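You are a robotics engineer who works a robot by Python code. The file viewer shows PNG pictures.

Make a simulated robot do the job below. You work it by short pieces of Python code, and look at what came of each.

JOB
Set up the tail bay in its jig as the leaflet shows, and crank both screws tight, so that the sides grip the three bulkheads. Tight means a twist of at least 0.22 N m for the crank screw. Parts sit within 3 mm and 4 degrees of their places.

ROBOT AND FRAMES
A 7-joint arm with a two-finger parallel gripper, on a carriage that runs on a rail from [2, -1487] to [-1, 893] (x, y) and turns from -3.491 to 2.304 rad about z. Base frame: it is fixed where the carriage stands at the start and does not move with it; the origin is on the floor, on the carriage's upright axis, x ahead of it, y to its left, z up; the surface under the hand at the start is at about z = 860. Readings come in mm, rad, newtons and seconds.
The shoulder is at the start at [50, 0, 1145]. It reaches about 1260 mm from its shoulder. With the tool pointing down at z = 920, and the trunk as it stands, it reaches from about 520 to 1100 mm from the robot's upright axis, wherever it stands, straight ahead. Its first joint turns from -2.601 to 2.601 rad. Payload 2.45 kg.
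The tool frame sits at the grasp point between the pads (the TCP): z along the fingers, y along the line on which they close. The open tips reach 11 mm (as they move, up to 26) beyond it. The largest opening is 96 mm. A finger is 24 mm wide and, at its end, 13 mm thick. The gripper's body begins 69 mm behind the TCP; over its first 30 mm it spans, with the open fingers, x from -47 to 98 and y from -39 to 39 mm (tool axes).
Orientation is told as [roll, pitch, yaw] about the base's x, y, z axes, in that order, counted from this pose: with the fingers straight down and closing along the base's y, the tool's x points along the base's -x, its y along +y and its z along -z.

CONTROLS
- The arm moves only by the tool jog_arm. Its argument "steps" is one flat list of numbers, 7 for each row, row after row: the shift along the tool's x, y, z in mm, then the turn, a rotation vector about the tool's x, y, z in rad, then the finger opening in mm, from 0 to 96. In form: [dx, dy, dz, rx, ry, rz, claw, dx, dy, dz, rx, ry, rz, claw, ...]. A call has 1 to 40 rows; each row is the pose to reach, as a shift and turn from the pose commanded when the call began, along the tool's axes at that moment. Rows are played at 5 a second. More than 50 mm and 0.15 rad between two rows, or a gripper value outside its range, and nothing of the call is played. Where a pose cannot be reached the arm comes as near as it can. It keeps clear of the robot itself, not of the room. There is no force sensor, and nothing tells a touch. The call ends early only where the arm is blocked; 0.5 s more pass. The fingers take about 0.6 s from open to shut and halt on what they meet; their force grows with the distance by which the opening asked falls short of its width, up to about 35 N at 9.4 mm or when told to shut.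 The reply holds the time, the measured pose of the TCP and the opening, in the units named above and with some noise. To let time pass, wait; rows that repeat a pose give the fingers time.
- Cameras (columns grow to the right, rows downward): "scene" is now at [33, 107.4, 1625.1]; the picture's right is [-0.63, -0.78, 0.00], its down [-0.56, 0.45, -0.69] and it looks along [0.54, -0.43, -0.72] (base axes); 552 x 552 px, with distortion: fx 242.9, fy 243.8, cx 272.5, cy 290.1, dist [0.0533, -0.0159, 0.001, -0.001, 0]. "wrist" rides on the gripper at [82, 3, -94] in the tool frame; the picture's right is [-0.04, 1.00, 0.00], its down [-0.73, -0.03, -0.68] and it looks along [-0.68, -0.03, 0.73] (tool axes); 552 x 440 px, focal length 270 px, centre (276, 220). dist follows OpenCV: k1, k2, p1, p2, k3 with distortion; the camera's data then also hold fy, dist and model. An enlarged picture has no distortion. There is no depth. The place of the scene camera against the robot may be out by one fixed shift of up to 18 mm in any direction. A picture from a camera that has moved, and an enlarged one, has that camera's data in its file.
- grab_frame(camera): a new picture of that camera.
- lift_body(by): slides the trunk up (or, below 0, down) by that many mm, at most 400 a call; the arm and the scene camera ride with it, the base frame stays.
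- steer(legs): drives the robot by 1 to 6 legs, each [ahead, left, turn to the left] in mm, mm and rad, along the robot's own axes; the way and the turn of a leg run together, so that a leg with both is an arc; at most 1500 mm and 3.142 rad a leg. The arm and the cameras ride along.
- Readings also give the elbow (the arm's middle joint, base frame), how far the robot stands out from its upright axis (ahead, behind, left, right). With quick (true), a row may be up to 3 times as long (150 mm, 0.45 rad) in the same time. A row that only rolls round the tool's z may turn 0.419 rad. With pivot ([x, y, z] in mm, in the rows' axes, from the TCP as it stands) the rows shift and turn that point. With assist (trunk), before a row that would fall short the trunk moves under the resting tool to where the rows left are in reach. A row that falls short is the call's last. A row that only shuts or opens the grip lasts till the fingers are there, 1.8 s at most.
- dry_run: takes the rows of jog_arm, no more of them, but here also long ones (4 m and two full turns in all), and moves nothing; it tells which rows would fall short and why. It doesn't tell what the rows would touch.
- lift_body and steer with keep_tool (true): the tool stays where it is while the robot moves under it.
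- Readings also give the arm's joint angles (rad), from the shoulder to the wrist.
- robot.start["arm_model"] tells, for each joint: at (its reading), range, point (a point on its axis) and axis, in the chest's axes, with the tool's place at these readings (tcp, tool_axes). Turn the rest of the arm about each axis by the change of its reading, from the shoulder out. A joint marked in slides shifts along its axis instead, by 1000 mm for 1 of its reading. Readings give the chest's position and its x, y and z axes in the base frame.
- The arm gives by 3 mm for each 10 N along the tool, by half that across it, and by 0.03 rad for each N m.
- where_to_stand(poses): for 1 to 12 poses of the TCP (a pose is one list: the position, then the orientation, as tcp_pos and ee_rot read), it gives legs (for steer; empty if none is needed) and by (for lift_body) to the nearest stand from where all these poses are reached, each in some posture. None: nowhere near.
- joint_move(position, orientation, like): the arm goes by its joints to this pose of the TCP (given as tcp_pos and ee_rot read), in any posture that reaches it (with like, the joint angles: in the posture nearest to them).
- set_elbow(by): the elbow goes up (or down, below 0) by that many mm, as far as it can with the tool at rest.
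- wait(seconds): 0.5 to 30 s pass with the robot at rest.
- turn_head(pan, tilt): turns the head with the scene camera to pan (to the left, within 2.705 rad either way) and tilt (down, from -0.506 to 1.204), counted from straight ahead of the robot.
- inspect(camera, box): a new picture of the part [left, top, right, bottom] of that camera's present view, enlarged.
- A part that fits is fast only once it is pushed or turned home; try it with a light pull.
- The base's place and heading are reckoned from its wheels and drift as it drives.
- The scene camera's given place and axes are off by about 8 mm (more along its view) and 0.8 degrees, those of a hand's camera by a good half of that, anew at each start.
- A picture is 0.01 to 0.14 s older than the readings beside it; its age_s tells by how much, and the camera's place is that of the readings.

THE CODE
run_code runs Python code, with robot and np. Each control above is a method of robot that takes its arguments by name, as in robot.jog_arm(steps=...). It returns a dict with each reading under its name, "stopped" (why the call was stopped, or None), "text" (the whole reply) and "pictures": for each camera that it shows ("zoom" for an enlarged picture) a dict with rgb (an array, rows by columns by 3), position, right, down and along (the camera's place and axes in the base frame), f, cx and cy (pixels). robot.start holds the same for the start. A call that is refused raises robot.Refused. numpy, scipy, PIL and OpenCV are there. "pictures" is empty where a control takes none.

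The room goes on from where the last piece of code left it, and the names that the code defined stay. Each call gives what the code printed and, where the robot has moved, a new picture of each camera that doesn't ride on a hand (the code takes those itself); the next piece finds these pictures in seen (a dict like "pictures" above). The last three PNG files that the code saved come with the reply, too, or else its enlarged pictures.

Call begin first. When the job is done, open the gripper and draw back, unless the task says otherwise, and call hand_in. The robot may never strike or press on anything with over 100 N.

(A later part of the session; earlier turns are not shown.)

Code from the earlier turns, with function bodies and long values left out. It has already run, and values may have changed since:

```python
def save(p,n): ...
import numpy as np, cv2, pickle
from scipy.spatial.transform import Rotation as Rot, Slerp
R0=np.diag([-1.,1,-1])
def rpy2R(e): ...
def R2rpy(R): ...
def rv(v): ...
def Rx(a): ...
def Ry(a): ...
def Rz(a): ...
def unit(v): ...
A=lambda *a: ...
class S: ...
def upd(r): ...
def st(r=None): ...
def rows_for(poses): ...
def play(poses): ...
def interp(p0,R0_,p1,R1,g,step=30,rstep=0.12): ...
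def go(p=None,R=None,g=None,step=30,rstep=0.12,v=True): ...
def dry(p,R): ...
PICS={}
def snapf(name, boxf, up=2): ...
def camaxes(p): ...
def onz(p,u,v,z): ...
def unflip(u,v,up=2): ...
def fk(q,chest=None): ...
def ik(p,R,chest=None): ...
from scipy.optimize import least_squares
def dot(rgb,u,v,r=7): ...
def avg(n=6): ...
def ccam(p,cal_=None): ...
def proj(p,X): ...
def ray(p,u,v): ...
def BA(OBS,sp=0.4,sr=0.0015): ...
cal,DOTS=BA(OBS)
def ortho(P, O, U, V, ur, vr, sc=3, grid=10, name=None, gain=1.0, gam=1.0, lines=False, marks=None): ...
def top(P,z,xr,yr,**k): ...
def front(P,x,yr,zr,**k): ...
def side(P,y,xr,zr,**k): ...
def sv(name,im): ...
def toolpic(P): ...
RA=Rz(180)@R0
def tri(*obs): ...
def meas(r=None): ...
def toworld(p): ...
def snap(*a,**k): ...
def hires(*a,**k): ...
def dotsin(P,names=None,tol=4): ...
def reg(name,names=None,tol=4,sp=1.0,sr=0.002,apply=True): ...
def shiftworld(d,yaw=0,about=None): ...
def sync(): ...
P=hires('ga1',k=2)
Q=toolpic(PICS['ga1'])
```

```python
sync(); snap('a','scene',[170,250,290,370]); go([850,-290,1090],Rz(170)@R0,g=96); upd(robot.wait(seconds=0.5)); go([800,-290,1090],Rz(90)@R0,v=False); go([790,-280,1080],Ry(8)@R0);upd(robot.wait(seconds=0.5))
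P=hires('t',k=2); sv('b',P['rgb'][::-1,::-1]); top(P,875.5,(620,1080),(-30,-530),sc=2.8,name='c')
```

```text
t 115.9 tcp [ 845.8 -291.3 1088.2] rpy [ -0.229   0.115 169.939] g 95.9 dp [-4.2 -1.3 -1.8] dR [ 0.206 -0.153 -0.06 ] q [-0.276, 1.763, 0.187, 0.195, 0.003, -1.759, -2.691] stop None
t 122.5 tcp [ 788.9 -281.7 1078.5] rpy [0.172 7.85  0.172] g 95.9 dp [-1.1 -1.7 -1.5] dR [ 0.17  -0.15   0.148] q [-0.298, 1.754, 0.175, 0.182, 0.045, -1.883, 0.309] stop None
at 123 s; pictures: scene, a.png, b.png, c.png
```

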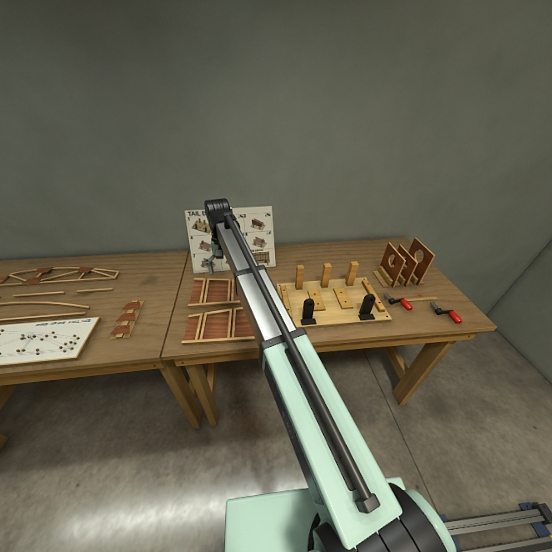

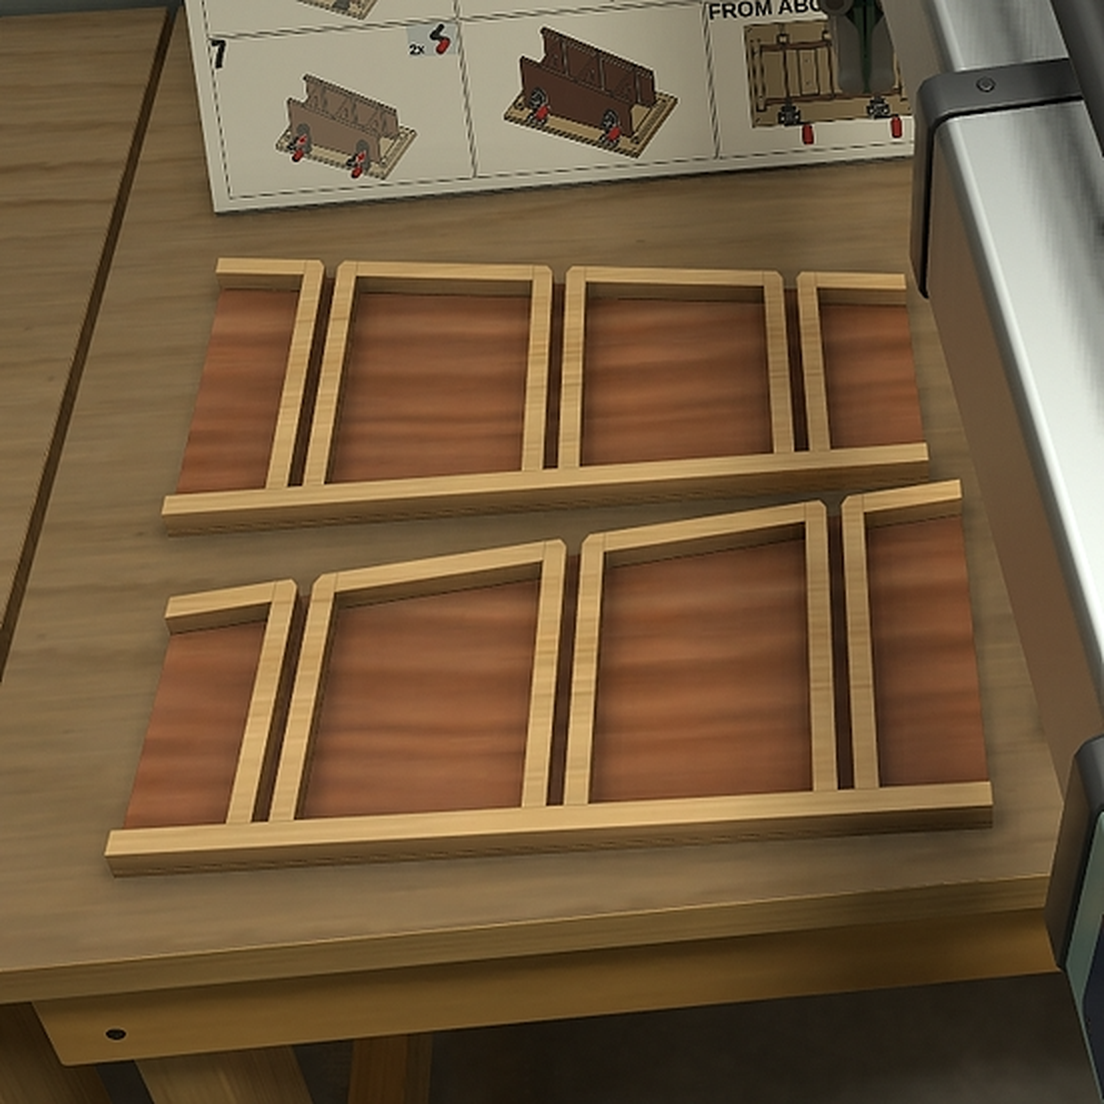

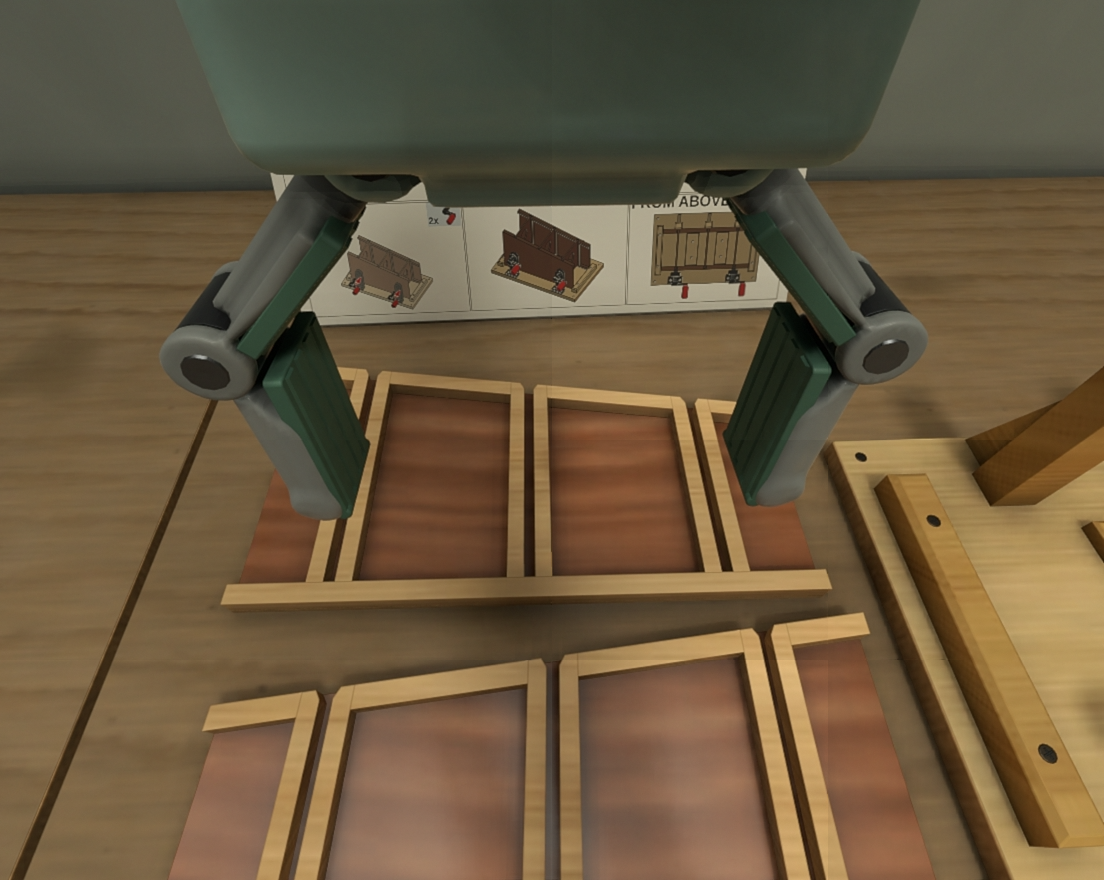

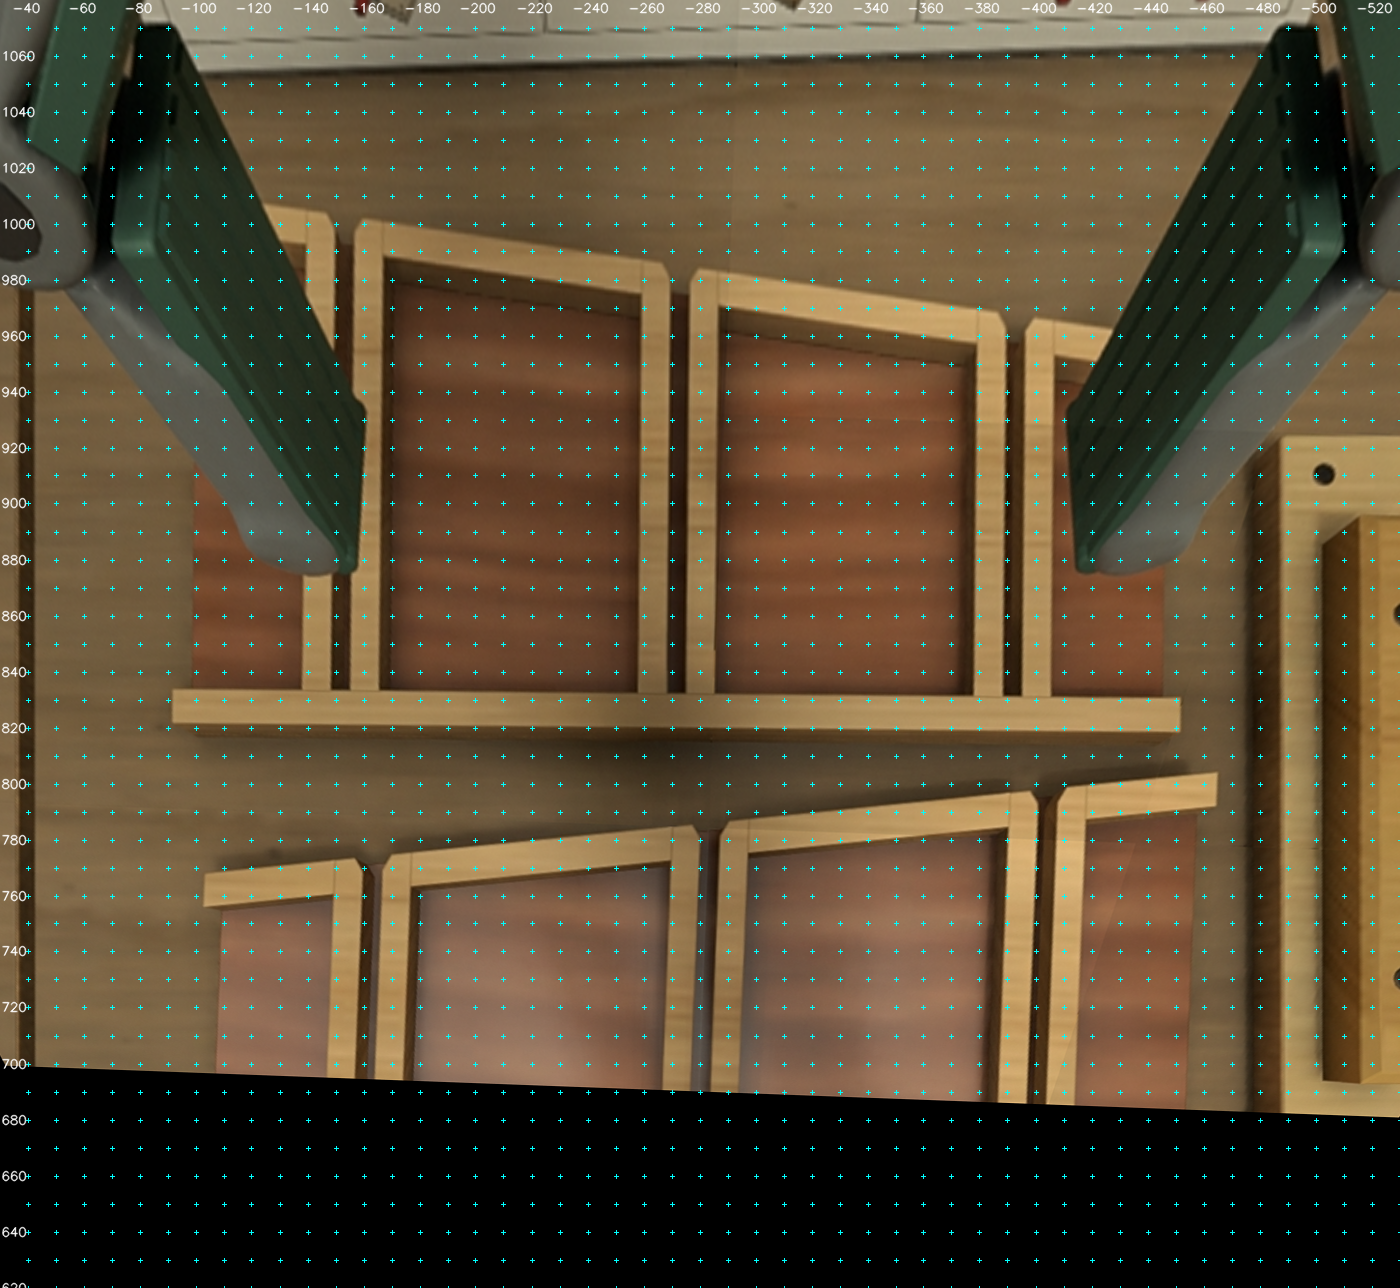

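```python
ims=[ortho(toolpic(PICS[n]),(11,0,0),(0,1,0),(0,0,1),(-45,45),(-60,40),sc=6,grid=5) for n in ('f27','ga0','ga1')]
sv('a',np.hstack(ims))
a=PICS['ga0']['rgb'].astype(int); b=PICS['ga1']['rgb'].astype(int)
for (x,y) in [(470,50),(200,540),(850,530),(980,150),(50,60),(400,400),(640,400)]:
    w=lambda im: cv2.cvtColor(im[y:y+80,x:x+100].astype(np.uint8),cv2.COLOR_RGB2GRAY).astype(np.float32)
    try:
        cc,M=cv2.findTransformECC(w(a),w(b),np.eye(2,3,dtype=np.float32),cv2.MOTION_TRANSLATION); print((x,y),M[:,2],cc)
    except Exception as e: print('x')
```

```text
(470, 50) [ 0.043 -1.715] 0.9386930033254994
(200, 540) [0.01  0.092] 0.9886241097250466
(850, 530) [ 0.09 -0.25] 0.9164435659250274
(980, 150) [-0.506 -0.086] 0.9806984009563237
(50, 60) [-0.143 -0.029] 0.9992815628258712
(400, 400) [-0.054  0.109] 0.9958402070491964
(640, 400) [0.32  0.137] 0.9719649988902728
at 123 s; pictures: a.png
```

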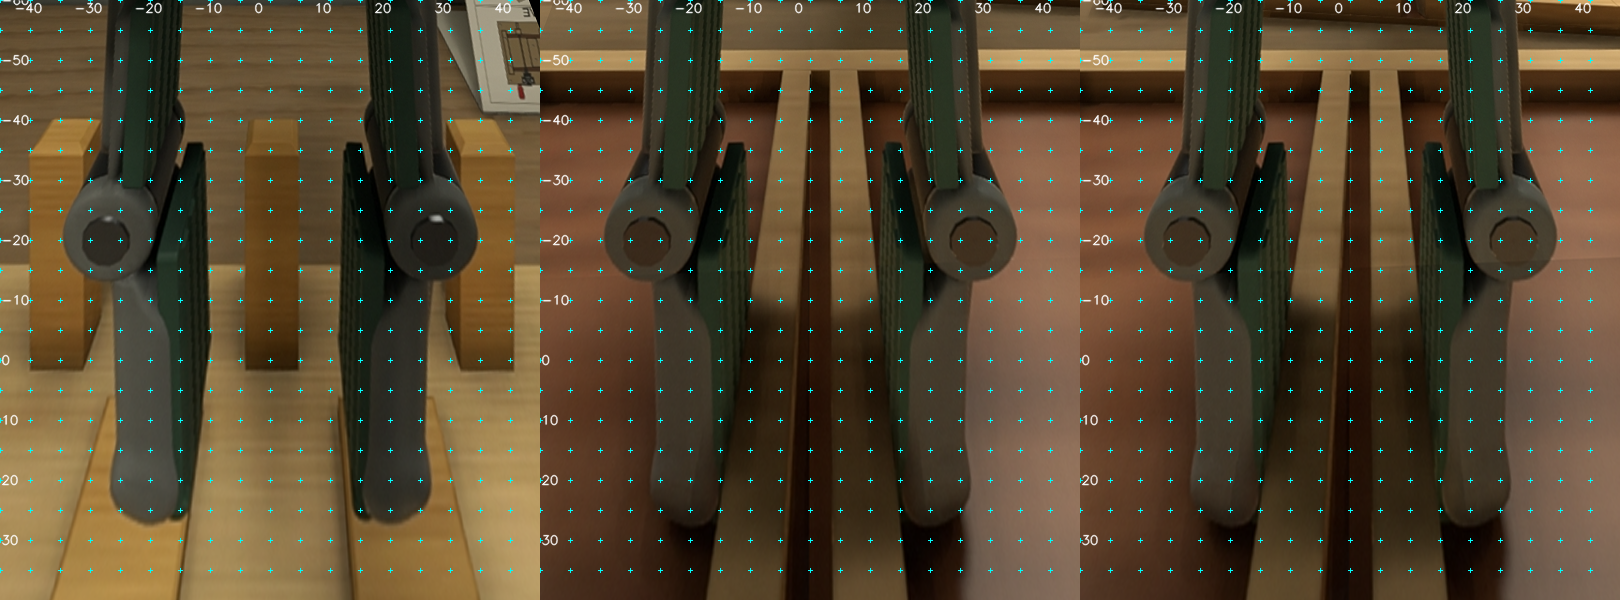

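```python
def chk(poses,br='s1'):
    for p,R in poses:
        k=ik(p,R); print(np.round(p),k['q1'],k['q2'],k['L'],k[br])
go([800,-400,1100],Rz(-60)@R0,v=False)
r=upd(robot.steer(legs=[[0,430,0]])); sync(); print(r['chest position'])
upd(robot.turn_head(pan=-0.5,tilt=0.72))
go([790,-400,1100],Rz(-40)@R0,v=False); go([780,-690,1080],Rz(-20)@R0,v=False)
for p,R in [([770,-705,1080],R0),([790,-700,1070],Rz(-30)@R0),([770,-715,1090],Rz(-15)@R0)]:
    go(p,R,v=False); upd(robot.wait(seconds=0.5)); snap('t',sv=False); reg('t',tol=8,sp=5,sr=0.004)
chk([([905,-272,892],RA),([850,-272,1050],RA),([810,-705,1110],RA),([810,-705,1110],Ry(-45)@RA),([810,-705,1110],Ry(-90)@RA),([841,-705,960],Ry(-90)@RA)])
```

```text
[-0.1, -91.7, 1144.4]
reg t ['CFL', 'CFR', 'PLF', 'PLN', 'PRF', 'PRN', 'SLF', 'SLN', 'SRF', 'SRN'] d [-0.407 -0.774  0.084] [ 0.014  0.08  -0.076] res 0.06 | tool vs cmd [-1.37  -0.691  0.598] [-0.009 -0.359 -0.001]
reg t ['CFL', 'CFR', 'CNR', 'PLF', 'PLN', 'PRF', 'PRN', 'SLF', 'SRN'] d [ 1.309 -0.255  0.093] [-0.066  0.063 -0.138] res 0.37 | tool vs cmd [-0.433 -0.212  1.192] [-0.205 -0.2   -0.177]
reg t ['CFL', 'CNR', 'PLF', 'PLN', 'PRF', 'PRN', 'SLF', 'SRN'] d [-0.399 -0.149  0.401] [ 0.015  0.072 -0.094] res 0.09 | tool vs cmd [ 0.915 -0.625  0.894] [-0.108 -0.255  0.065]
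[ 905 -272  892] 0.208 1.53 875 [ 0.    -1.53   2.933]
[ 850 -272 1050] 0.222 1.719 829 [ 0.    -1.719  2.92 ]
[ 810 -705 1110] 0.679 1.755 994 [-0.    -1.755  2.462]
[ 810 -705 1110] 0.791 1.708 871 [ 0.579 -1.163  2.267]
[ 810 -705 1110] 0.846 1.529 820 [ 1.608 -0.847  1.515]
[ 841 -705  960] 0.818 1.355 860 [ 1.769 -0.84   1.279]
at 141 s; pictures: scene
```

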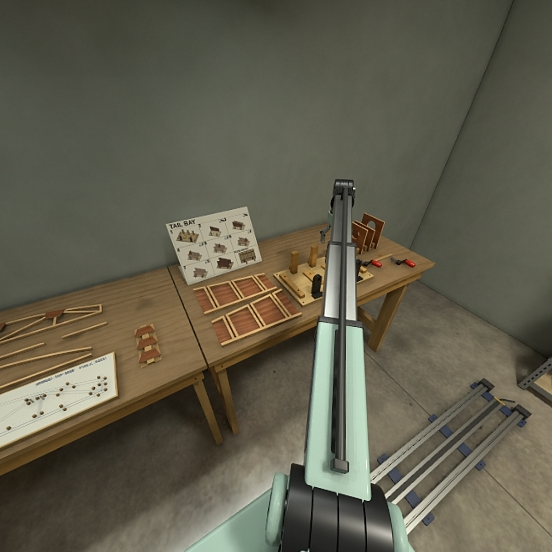

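```python
go([850,-400,1080],Rz(-90)@R0,v=False); RG=Rz(-180.48)@R0
go([905,-271.5,1020],RG,g=48,v=False); go([905,-271.5,930],step=20); upd(robot.wait(seconds=0.5))
def inhand(P,z,name,ur=(-200,200),vr=(100,-110)):
    return ortho(toolpic(P),(0,0,z),(0,1,0),(1,0,0),ur,vr,sc=3.8,name=name)
P=hires('t',k=2); inhand(P,55,'a'); st()
```

```text
t 148.1 tcp [ 905.2 -272.8  931.7] rpy [  0.115  -0.229 179.622] g 47.8 dp [ 0.2 -1.3  1.7] dR [-0.113  0.23   0.102] q [0.202, 1.574, 0.206, 0.209, -0.003, -1.578, 2.941] stop None
t 148.6 tcp [ 905.3 -272.9  931.6] rpy [  0.115  -0.229 179.622] g 47.8 dp [ 0.3 -1.4  1.6] dR [-0.113  0.23   0.102] q [0.202, 1.574, 0.206, 0.209, -0.003, -1.576, 2.941] stop None
at 149 s; pictures: scene, a.png
```

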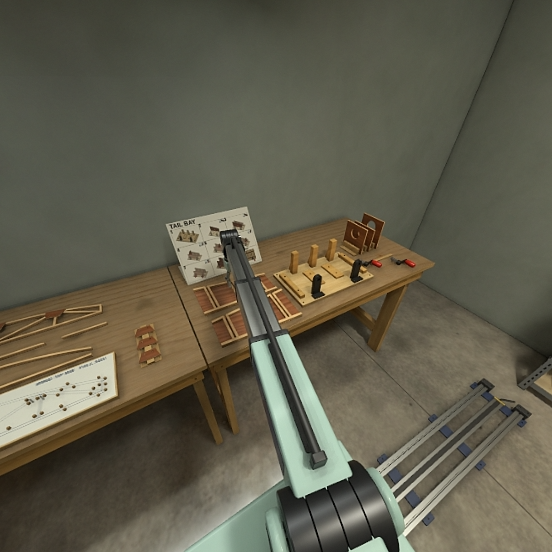

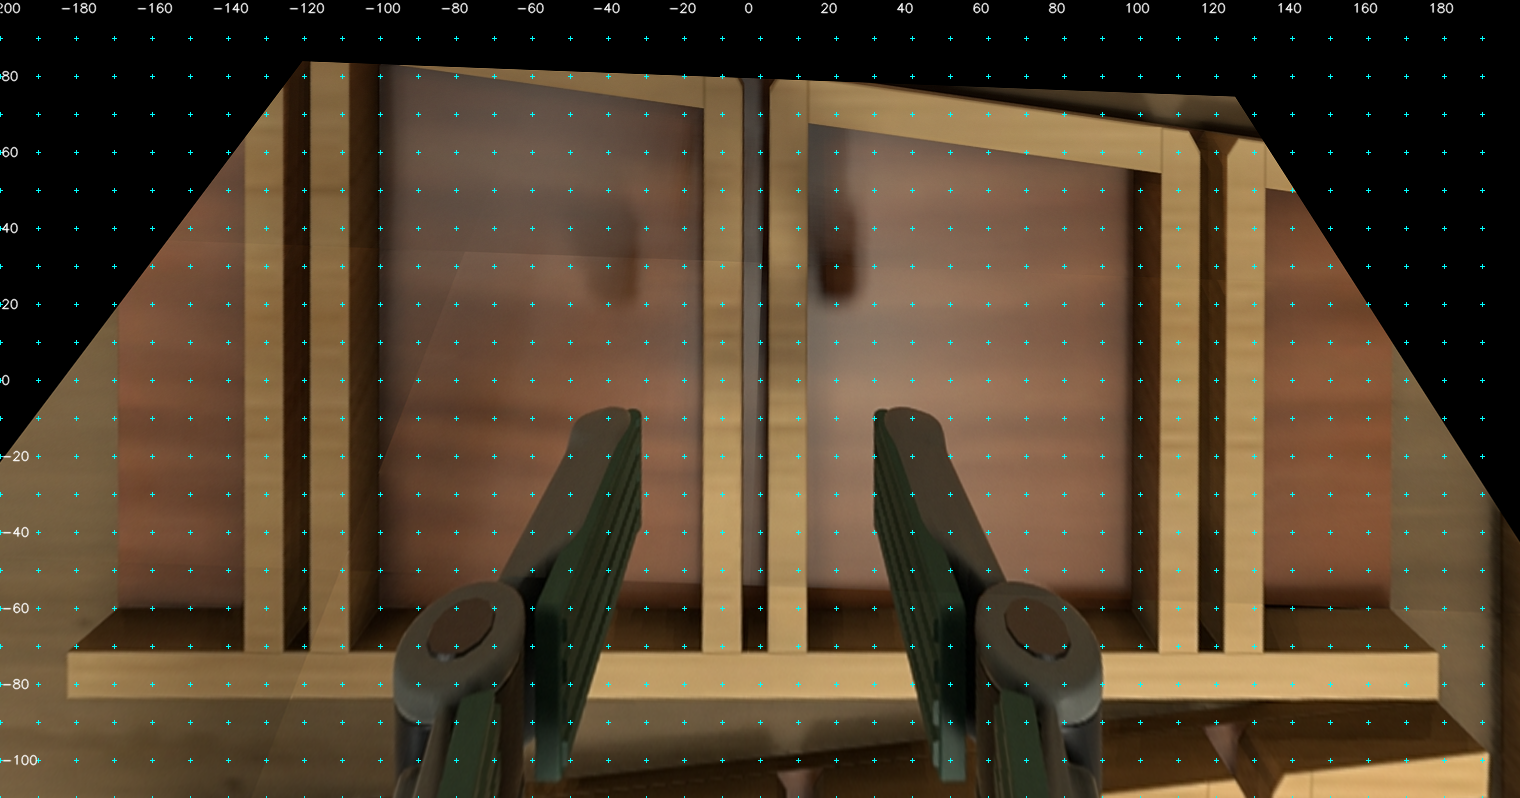

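```python
go([905,-269.8,900],g=40,step=15); go([905,-269.8,889.6],step=4)
go(g=30,v=False); go(g=0,v=False); upd(robot.wait(seconds=1)); st()
snap('g0',sv=False)
def slip(n0='g0'):
    b=snap('g1',sv=False)['rgb']; a=PICS[n0]['rgb']; out=[]
    for (x,y) in [(235,30),(90,215),(410,210),(470,70),(30,60)]:
        w=lambda im: cv2.cvtColor(im[y:y+50,x:x+60],cv2.COLOR_RGB2GRAY).astype(np.float32)
        try: cc,M=cv2.findTransformECC(w(a),w(b),np.eye(2,3,dtype=np.float32),cv2.MOTION_TRANSLATION); out+=list(M[:,2])
        except Exception: out+=[99,99]
    print('t',S.last['t'],'g',S.last['gripper_width'],'slip',np.round(out,2))
go([905,-269.8,898],step=4,v=False); slip()
for i in range(3): upd(robot.wait(seconds=3)); slip()
for p in ([935,-269.8,898],[905,-250,898],[930,-265,912],[905,-269.8,898],[940,-250,905],[905,-269.8,898]):
    go(p,step=20,v=False); slip()
    if S.last['gripper_width']<20: break
sv('a',cv2.resize(PICS['g0']['rgb']//2+PICS['g1']['rgb']//2,None,fx=2,fy=2))
```

```text
t 149.6 tcp [ 905.1 -269.9  899.4] rpy [  0.115  -0.229 179.622] g 40.0 dp [ 0.1 -0.1 -0.6] dR [-0.113  0.23   0.102] q [0.199, 1.538, 0.206, 0.209, -0.003, -1.541, 2.944] stop None
t 150.5 tcp [ 904.2 -269.5  891.1] rpy [  0.115  -0.229 179.622] g 40.0 dp [-0.8  0.3  1.5] dR [-0.113  0.23   0.102] q [0.199, 1.527, 0.206, 0.209, -0.003, -1.531, 2.944] stop None
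t 153.3 tcp [ 904.2 -270.   890.9] rpy [  0.172  -0.229 179.622] g 27.2 dp [-0.8 -0.2  1.3] dR [-0.17   0.23   0.103] q [0.199, 1.527, 0.206, 0.209, -0.003, -1.531, 2.944] stop None
t 154.5 g 27.2 slip [-0.03 -0.1  -0.01  0.05  0.01  0.05  0.12  0.02  0.15  0.07]
t 157.5 g 27.2 slip [-0.06 -0.72 -0.01  0.01  0.05  0.03  0.15 -0.01  0.09  0.03]
t 160.5 g 27.2 slip [-0.09 -0.35 -0.01 -0.02  0.02  0.08  0.17 -0.04  0.11  0.03]
t 163.5 g 27.2 slip [-0.1  -0.33 -0.02 -0.03  0.05  0.07  0.19 -0.05  0.11  0.11]
t 164.4 g 27.2 slip [-0.2  -2.97  0.01 -0.02  0.12 -0.12  0.02 -0.13 -0.92  0.05]
t 165.4 g 27.2 slip [-0.11 -0.75 -0.02 -0.06  0.02  0.07  0.13 -0.07 -0.63 -0.65]
t 166.2 g 27.2 slip [-0.2  -2.35 -0.02 -0.03  0.09 -0.07 -0.02 -0.12  0.09  0.06]
t 167.0 g 27.2 slip [-0.13 -0.04  0.01 -0.06  0.05  0.08  0.11 -0.12 -0.01 -0.05]
t 168.0 g 27.2 slip [-0.26 -3.2  -0.03 -0.03  0.09 -0.08 -0.07 -0.17  0.63  0.82]
t 169.1 g 27.2 slip [-0.14 -0.01  0.03 -0.06  0.06  0.06  0.1  -0.13 -0.02 -0.16]
at 169 s; pictures: scene, a.png
```

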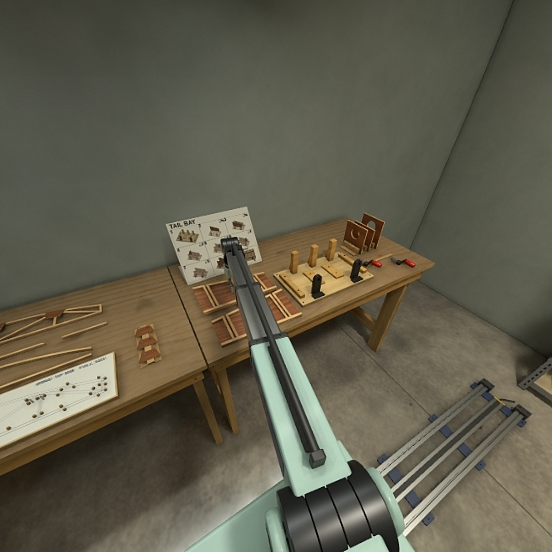

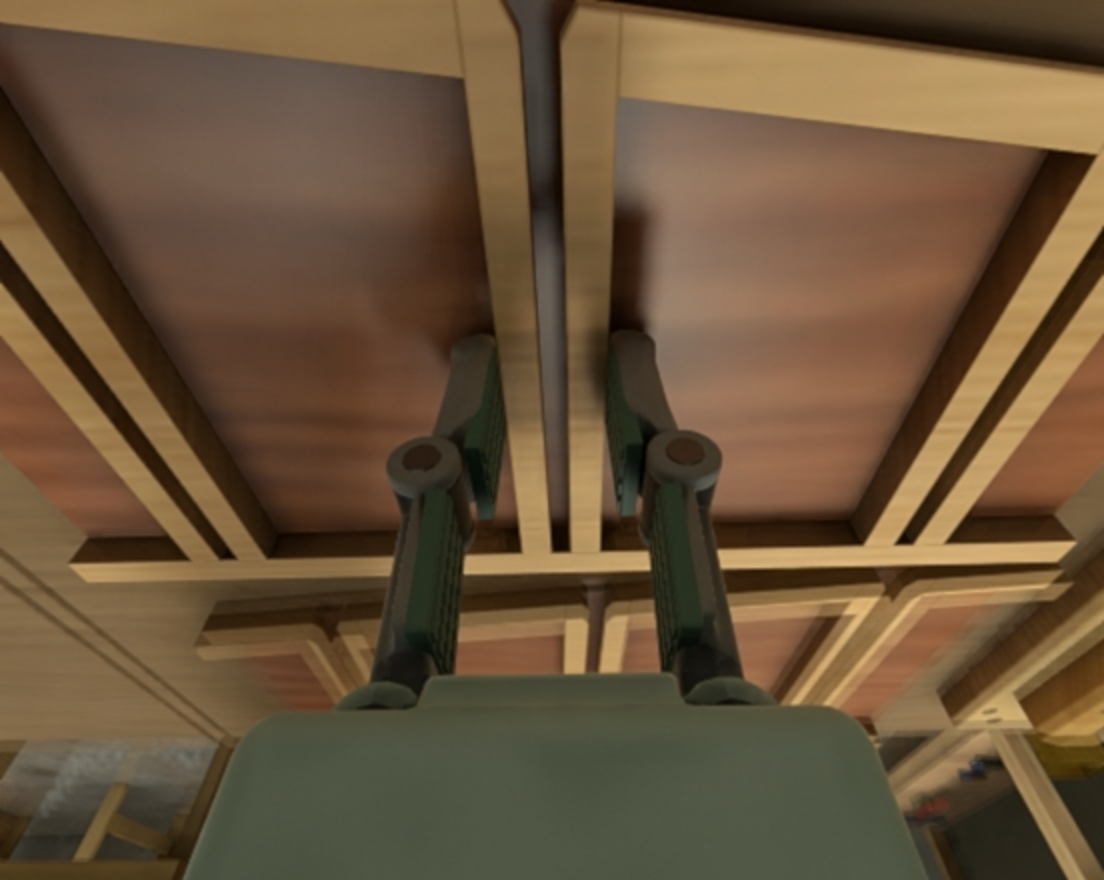

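```python
for z in (930,970,1010,1050,1080):
    go([905,-269.8,z],step=10,v=False); slip()
    if S.last['gripper_width']<20: break
P=hires('ga2',k=2); inhand(P,14.5,'a'); st()
```

```text
t 170.2 g 27.2 slip [-0.1   0.21 -0.02  0.02  0.07  0.09  0.38 -0.12  0.31  0.2 ]
t 171.5 g 27.2 slip [-0.17 -0.73  0.02 -0.05  0.04  0.07  0.29 -0.14  0.41  0.19]
t 172.8 g 27.2 slip [-0.2  -1.25  0.01 -0.06  0.07  0.06  0.31 -0.17  0.43  0.26]
t 174.0 g 27.2 slip [-0.29 -3.07 -0.01 -0.08  0.07  0.11  0.32 -0.19  0.4   0.01]
t 175.1 g 27.2 slip [-0.32 -3.88 -0.03 -0.13  0.06  0.12  0.35 -0.2   0.59  0.57]
t 175.1 tcp [ 904.8 -269.2 1078.7] rpy [ -0.115   0.057 179.68 ] g 27.2 dp [-0.2  0.6 -1.3] dR [ 0.114 -0.058  0.16 ] q [0.201, 1.742, 0.211, 0.215, 0.003, -1.742, 2.943] stop None
at 175 s; pictures: scene, a.png
```

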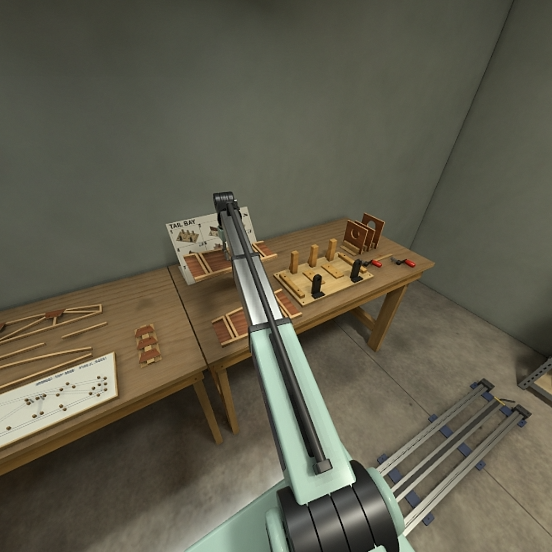

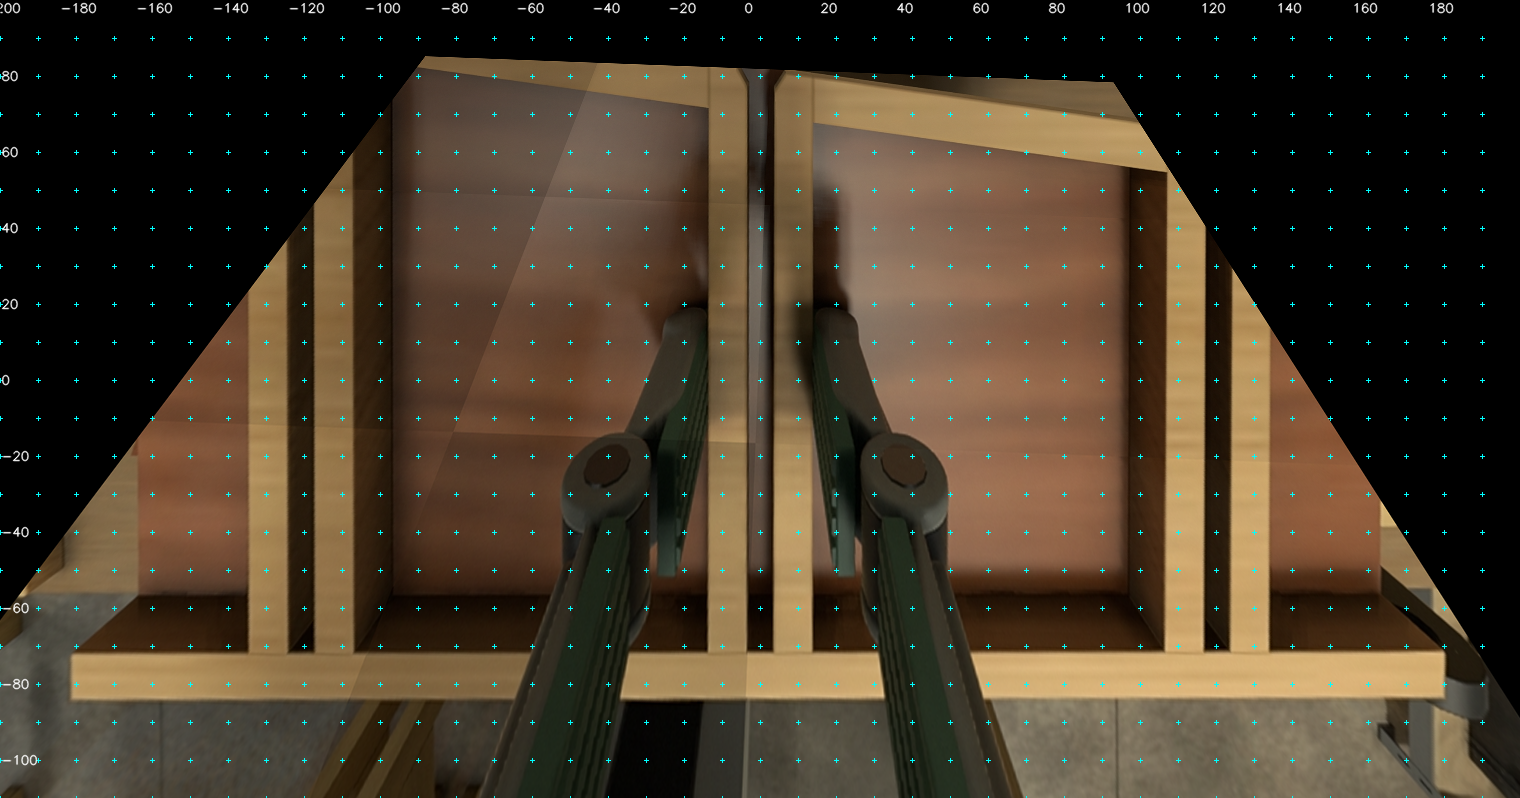

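```python
def smooth(p=None,R=None,g=None,step=15,rstep=0.06,v=False):
    p=S.p if p is None else np.array(p,float); R=S.R if R is None else R; g=S.g if g is None else g
    w=Rot.from_matrix(S.R.T@R).as_rotvec()
    n=int(max(2,np.ceil(1.5*np.linalg.norm(p-S.p)/step),np.ceil(1.5*np.linalg.norm(w)/rstep)))
    s=np.arange(1,n+1)/n; s=3*s**2-2*s**3
    play([(S.p+(p-S.p)*k,S.R@rv(w*k),g) for k in s])
    if v: st()
def held(w):
    if abs(S.last['gripper_width']-w)>4: raise RuntimeError('lost: %s'%S.last['gripper_width'])
smooth([850,-480,1085],RA,step=18); slip(); held(27)
smooth([805,-706.3,1085],step=18); slip(); held(27)
RAu=Ry(-90)@RA
smooth([805,-706.3,1085],RAu,rstep=0.07); slip(); held(27)
smooth([828,-706.3,995],step=12); upd(robot.wait(seconds=0.5)); slip(); st()
P=hires('t',k=2); sv('a',P['rgb']); reg('t'); snap('b','scene',[255,215,395,355])
```

```text
t 179.6 g 27.2 slip [-0.23  0.35  0.   -0.04  0.13 -0.    0.46 -0.03 -2.61 -0.33]
t 183.9 g 27.2 slip [-0.33  1.7  -0.05  0.32  0.16 -0.31  0.12  0.16 -5.33 -1.56]
t 191.0 g 27.2 slip [-0.69 -0.37  0.31  0.07 -1.02  0.3  -5.25 -2.19 -0.38  7.06]
t 194.4 g 27.2 slip [-0.68 -0.71  0.32  0.08 -0.95  0.28 -6.29 -2.34 -0.97  8.46]
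t 194.4 tcp [ 828.1 -705.3  996.1] rpy [  69.958   89.84  -109.951] g 27.2 dp [0.1 1.  1.1] dR [-0.151  0.055  0.091] q [0.826, 1.395, 0.192, 0.194, 1.728, -0.846, 1.332] stop None
reg t ['SLF', 'SRF'] d [ 0.394 -0.434 -0.453] [ 0.037 -0.004 -0.177] res 0.01 | tool vs cmd [ 1.793 -0.615 -0.213] [-0.187 -0.003  0.051]
at 194 s; pictures: scene, a.png, b.png
```

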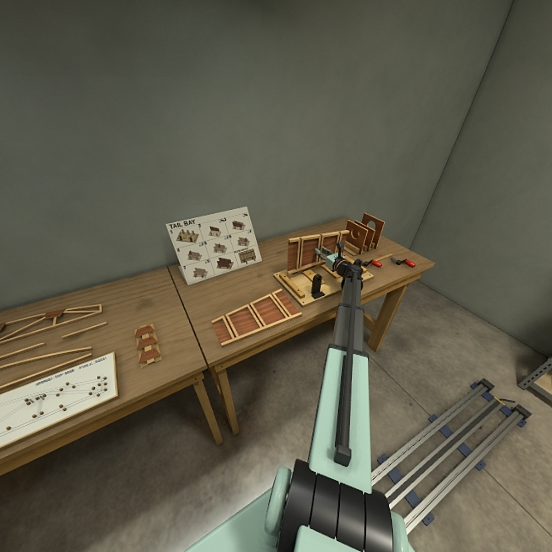

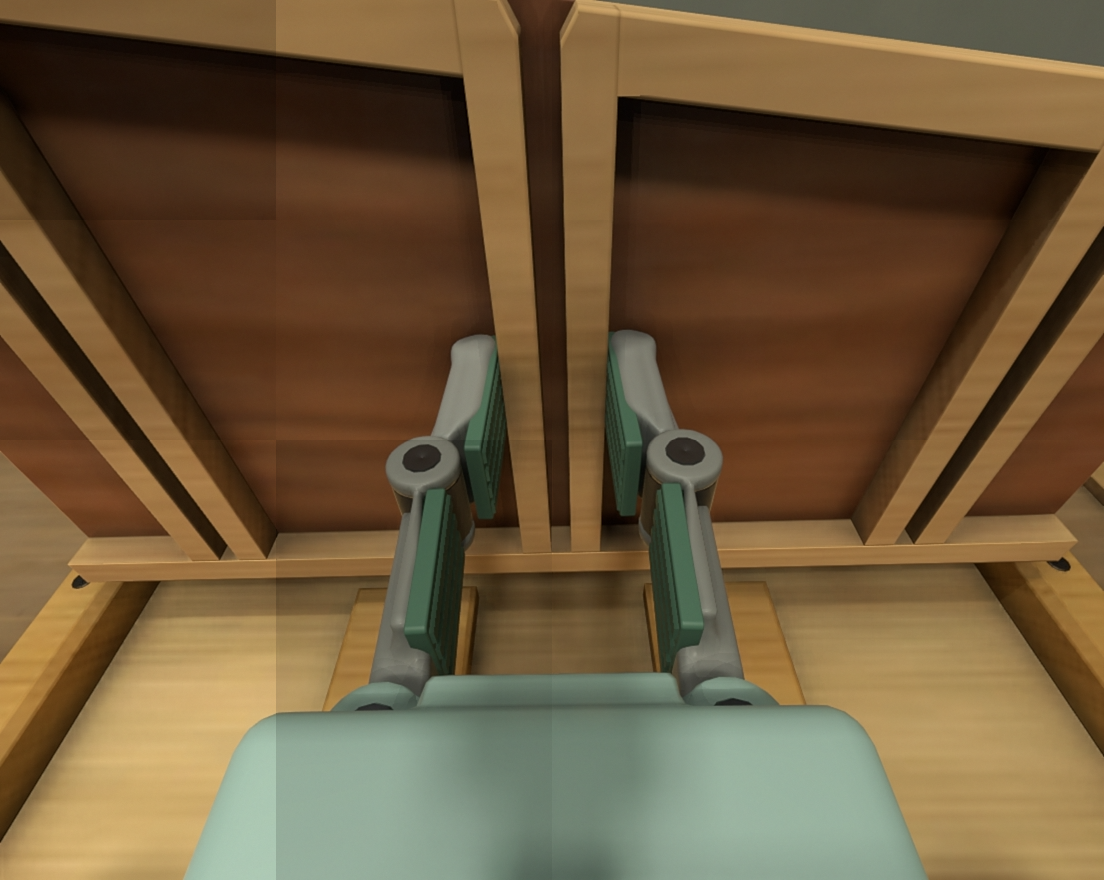

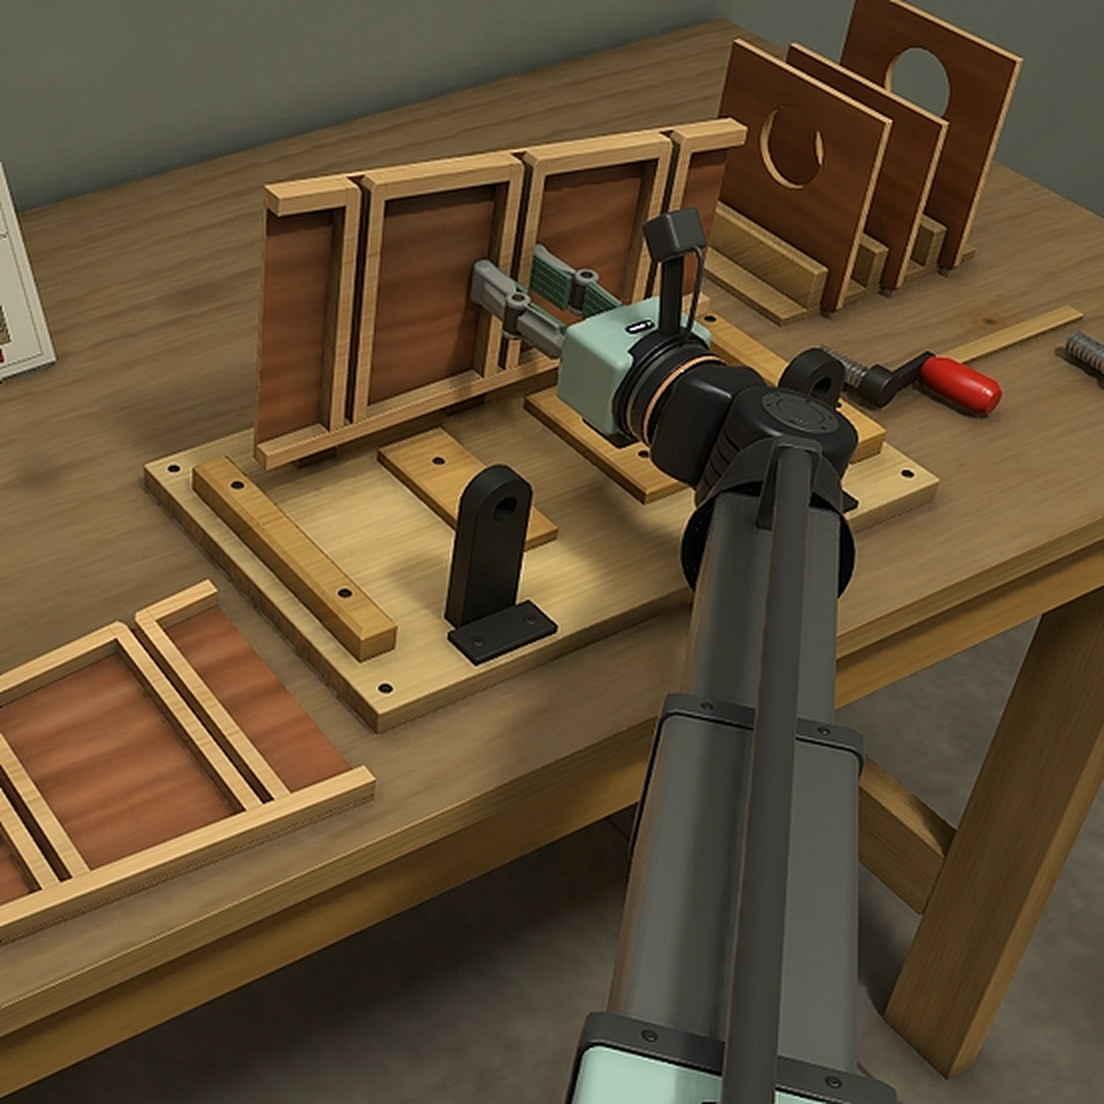

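```python
def pnp(name,ob,sp=20,sr=0.02,pts=None):
    P=PICS[name]; k=270/P['f']
    def mod(x):
        Q=dict(P); Q['position']=P['position']+x[:3]; Rm=rv(x[3:])
        for kk in('right','down','along'): Q[kk]=Rm@P[kk]
        return Q
    s=least_squares(lambda x:np.r_[np.concatenate([(proj(mod(x),DOTS[n])-uv)/0.3 for n,uv in ob.items()]),x[:3]/sp,x[3:]/sr],np.zeros(6),x_scale=[1,1,1,.003,.003,.003])
    print('pnp',s.x[:3],np.degrees(s.x[3:]),np.abs(s.fun[:2*len(ob)]).max()*0.3); return s.x
ob={n:np.array(dot(PICS['b']['rgb'],u/2,v/2,8))+0.5 for n,(u,v) in dict(CFL=(174,469),SLF=(238,485),SLN=(345,593),CNL=(385,688),PLF=(438,461),SRF=(710,319),CNR=(907,473)).items()}
x=pnp('b',ob); Rc=camaxes(PICS['b']); SC=np.r_[Rc.T@x[:3],Rc.T@x[3:]]; print(SC)
P=PICS['t']; xs=P['tcp2'][0]+14.5; print(P['tcp2'],xs)
sv('a',np.vstack([top(P,876,(790,880),(-500,-910),sc=3.8),top(P,887,(820,870),(-500,-910),sc=3.8),front(P,xs,(-500,-910),(890,940),sc=3.8),front('b',xs,(-500,-910),(890,1110),sc=3.8)]))
```

```text
pnp [-13.956 -13.381   2.815] [-0.161 -0.851 -0.313] 0.06922648231761741
[18.464  1.667 -6.168  0.014  0.001  0.007]
[ 829.793 -706.915  994.787] 844.2934720427318
at 194 s; pictures: a.png
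```

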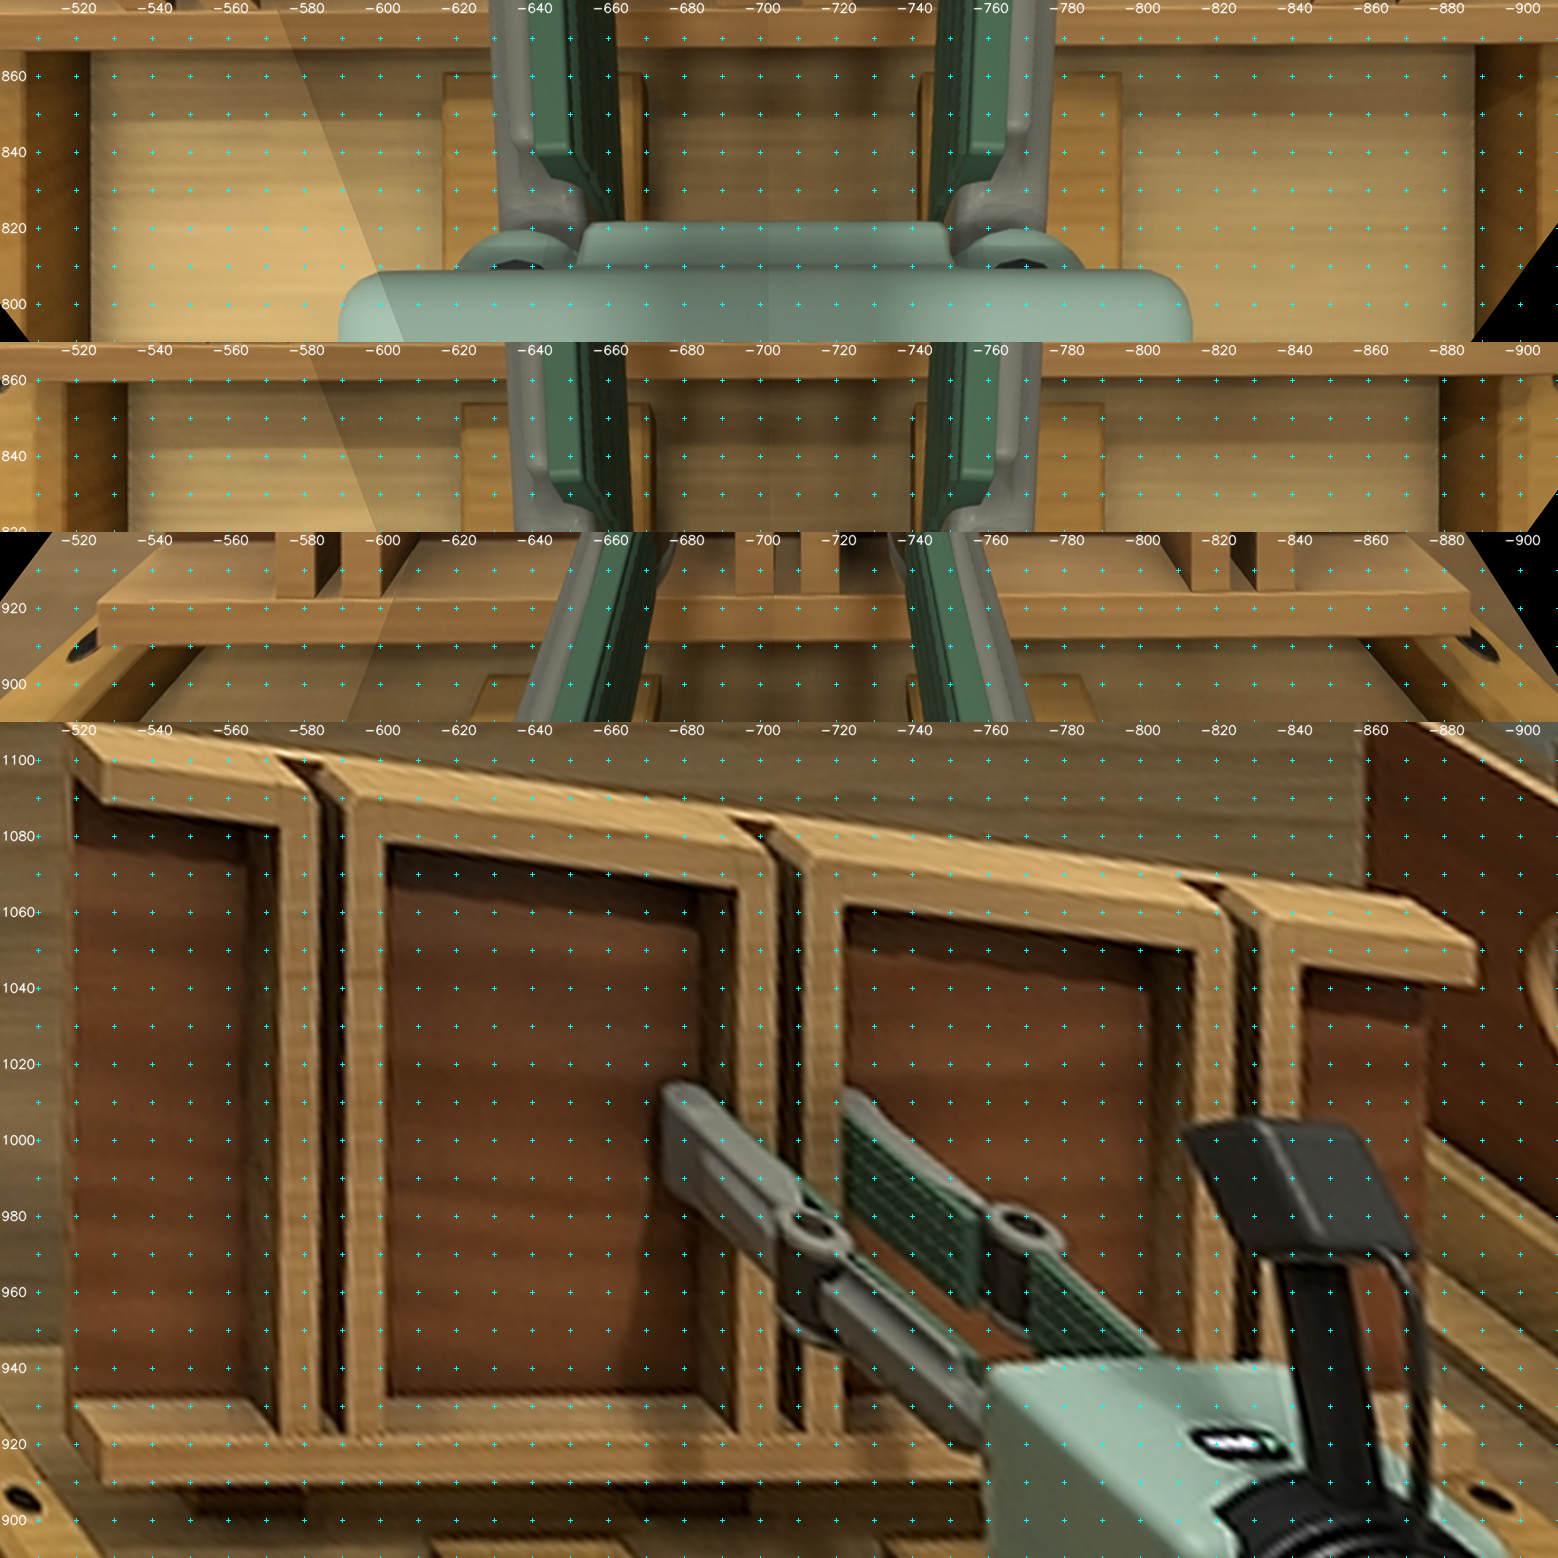

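```python
smooth([839.2,-706.6,990],Rx(0.4)@RAu,step=5); smooth([839.2,-706.6,973],step=4); upd(robot.wait(seconds=0.5)); st()
P=hires('t',k=3,box=(0,220,552,400)); xs=P['tcp'][0]+14.5
snap('b','scene',[262,235,354,327],sv=False)
sv('a',np.vstack([top(P,876,(820,880),(-500,-910),sc=3.8),top(P,887,(820,870),(-500,-910),sc=3.8),front(P,xs,(-500,-910),(870,920),sc=3.8),front('b',854.7,(-500,-910),(860,1100),sc=3.8)])); sv('c',P['rgb'])
```

```text
t 197.8 tcp [ 839.  -707.7  974.1] rpy [-99.867  89.782  80.099] g 27.2 dp [-0.2 -1.1  1.1] dR [-0.186 -0.037 -0.034] q [0.815, 1.37, 0.197, 0.201, 1.756, -0.841, 1.302] stop None
at 198 s; pictures: scene, a.png, c.png
```

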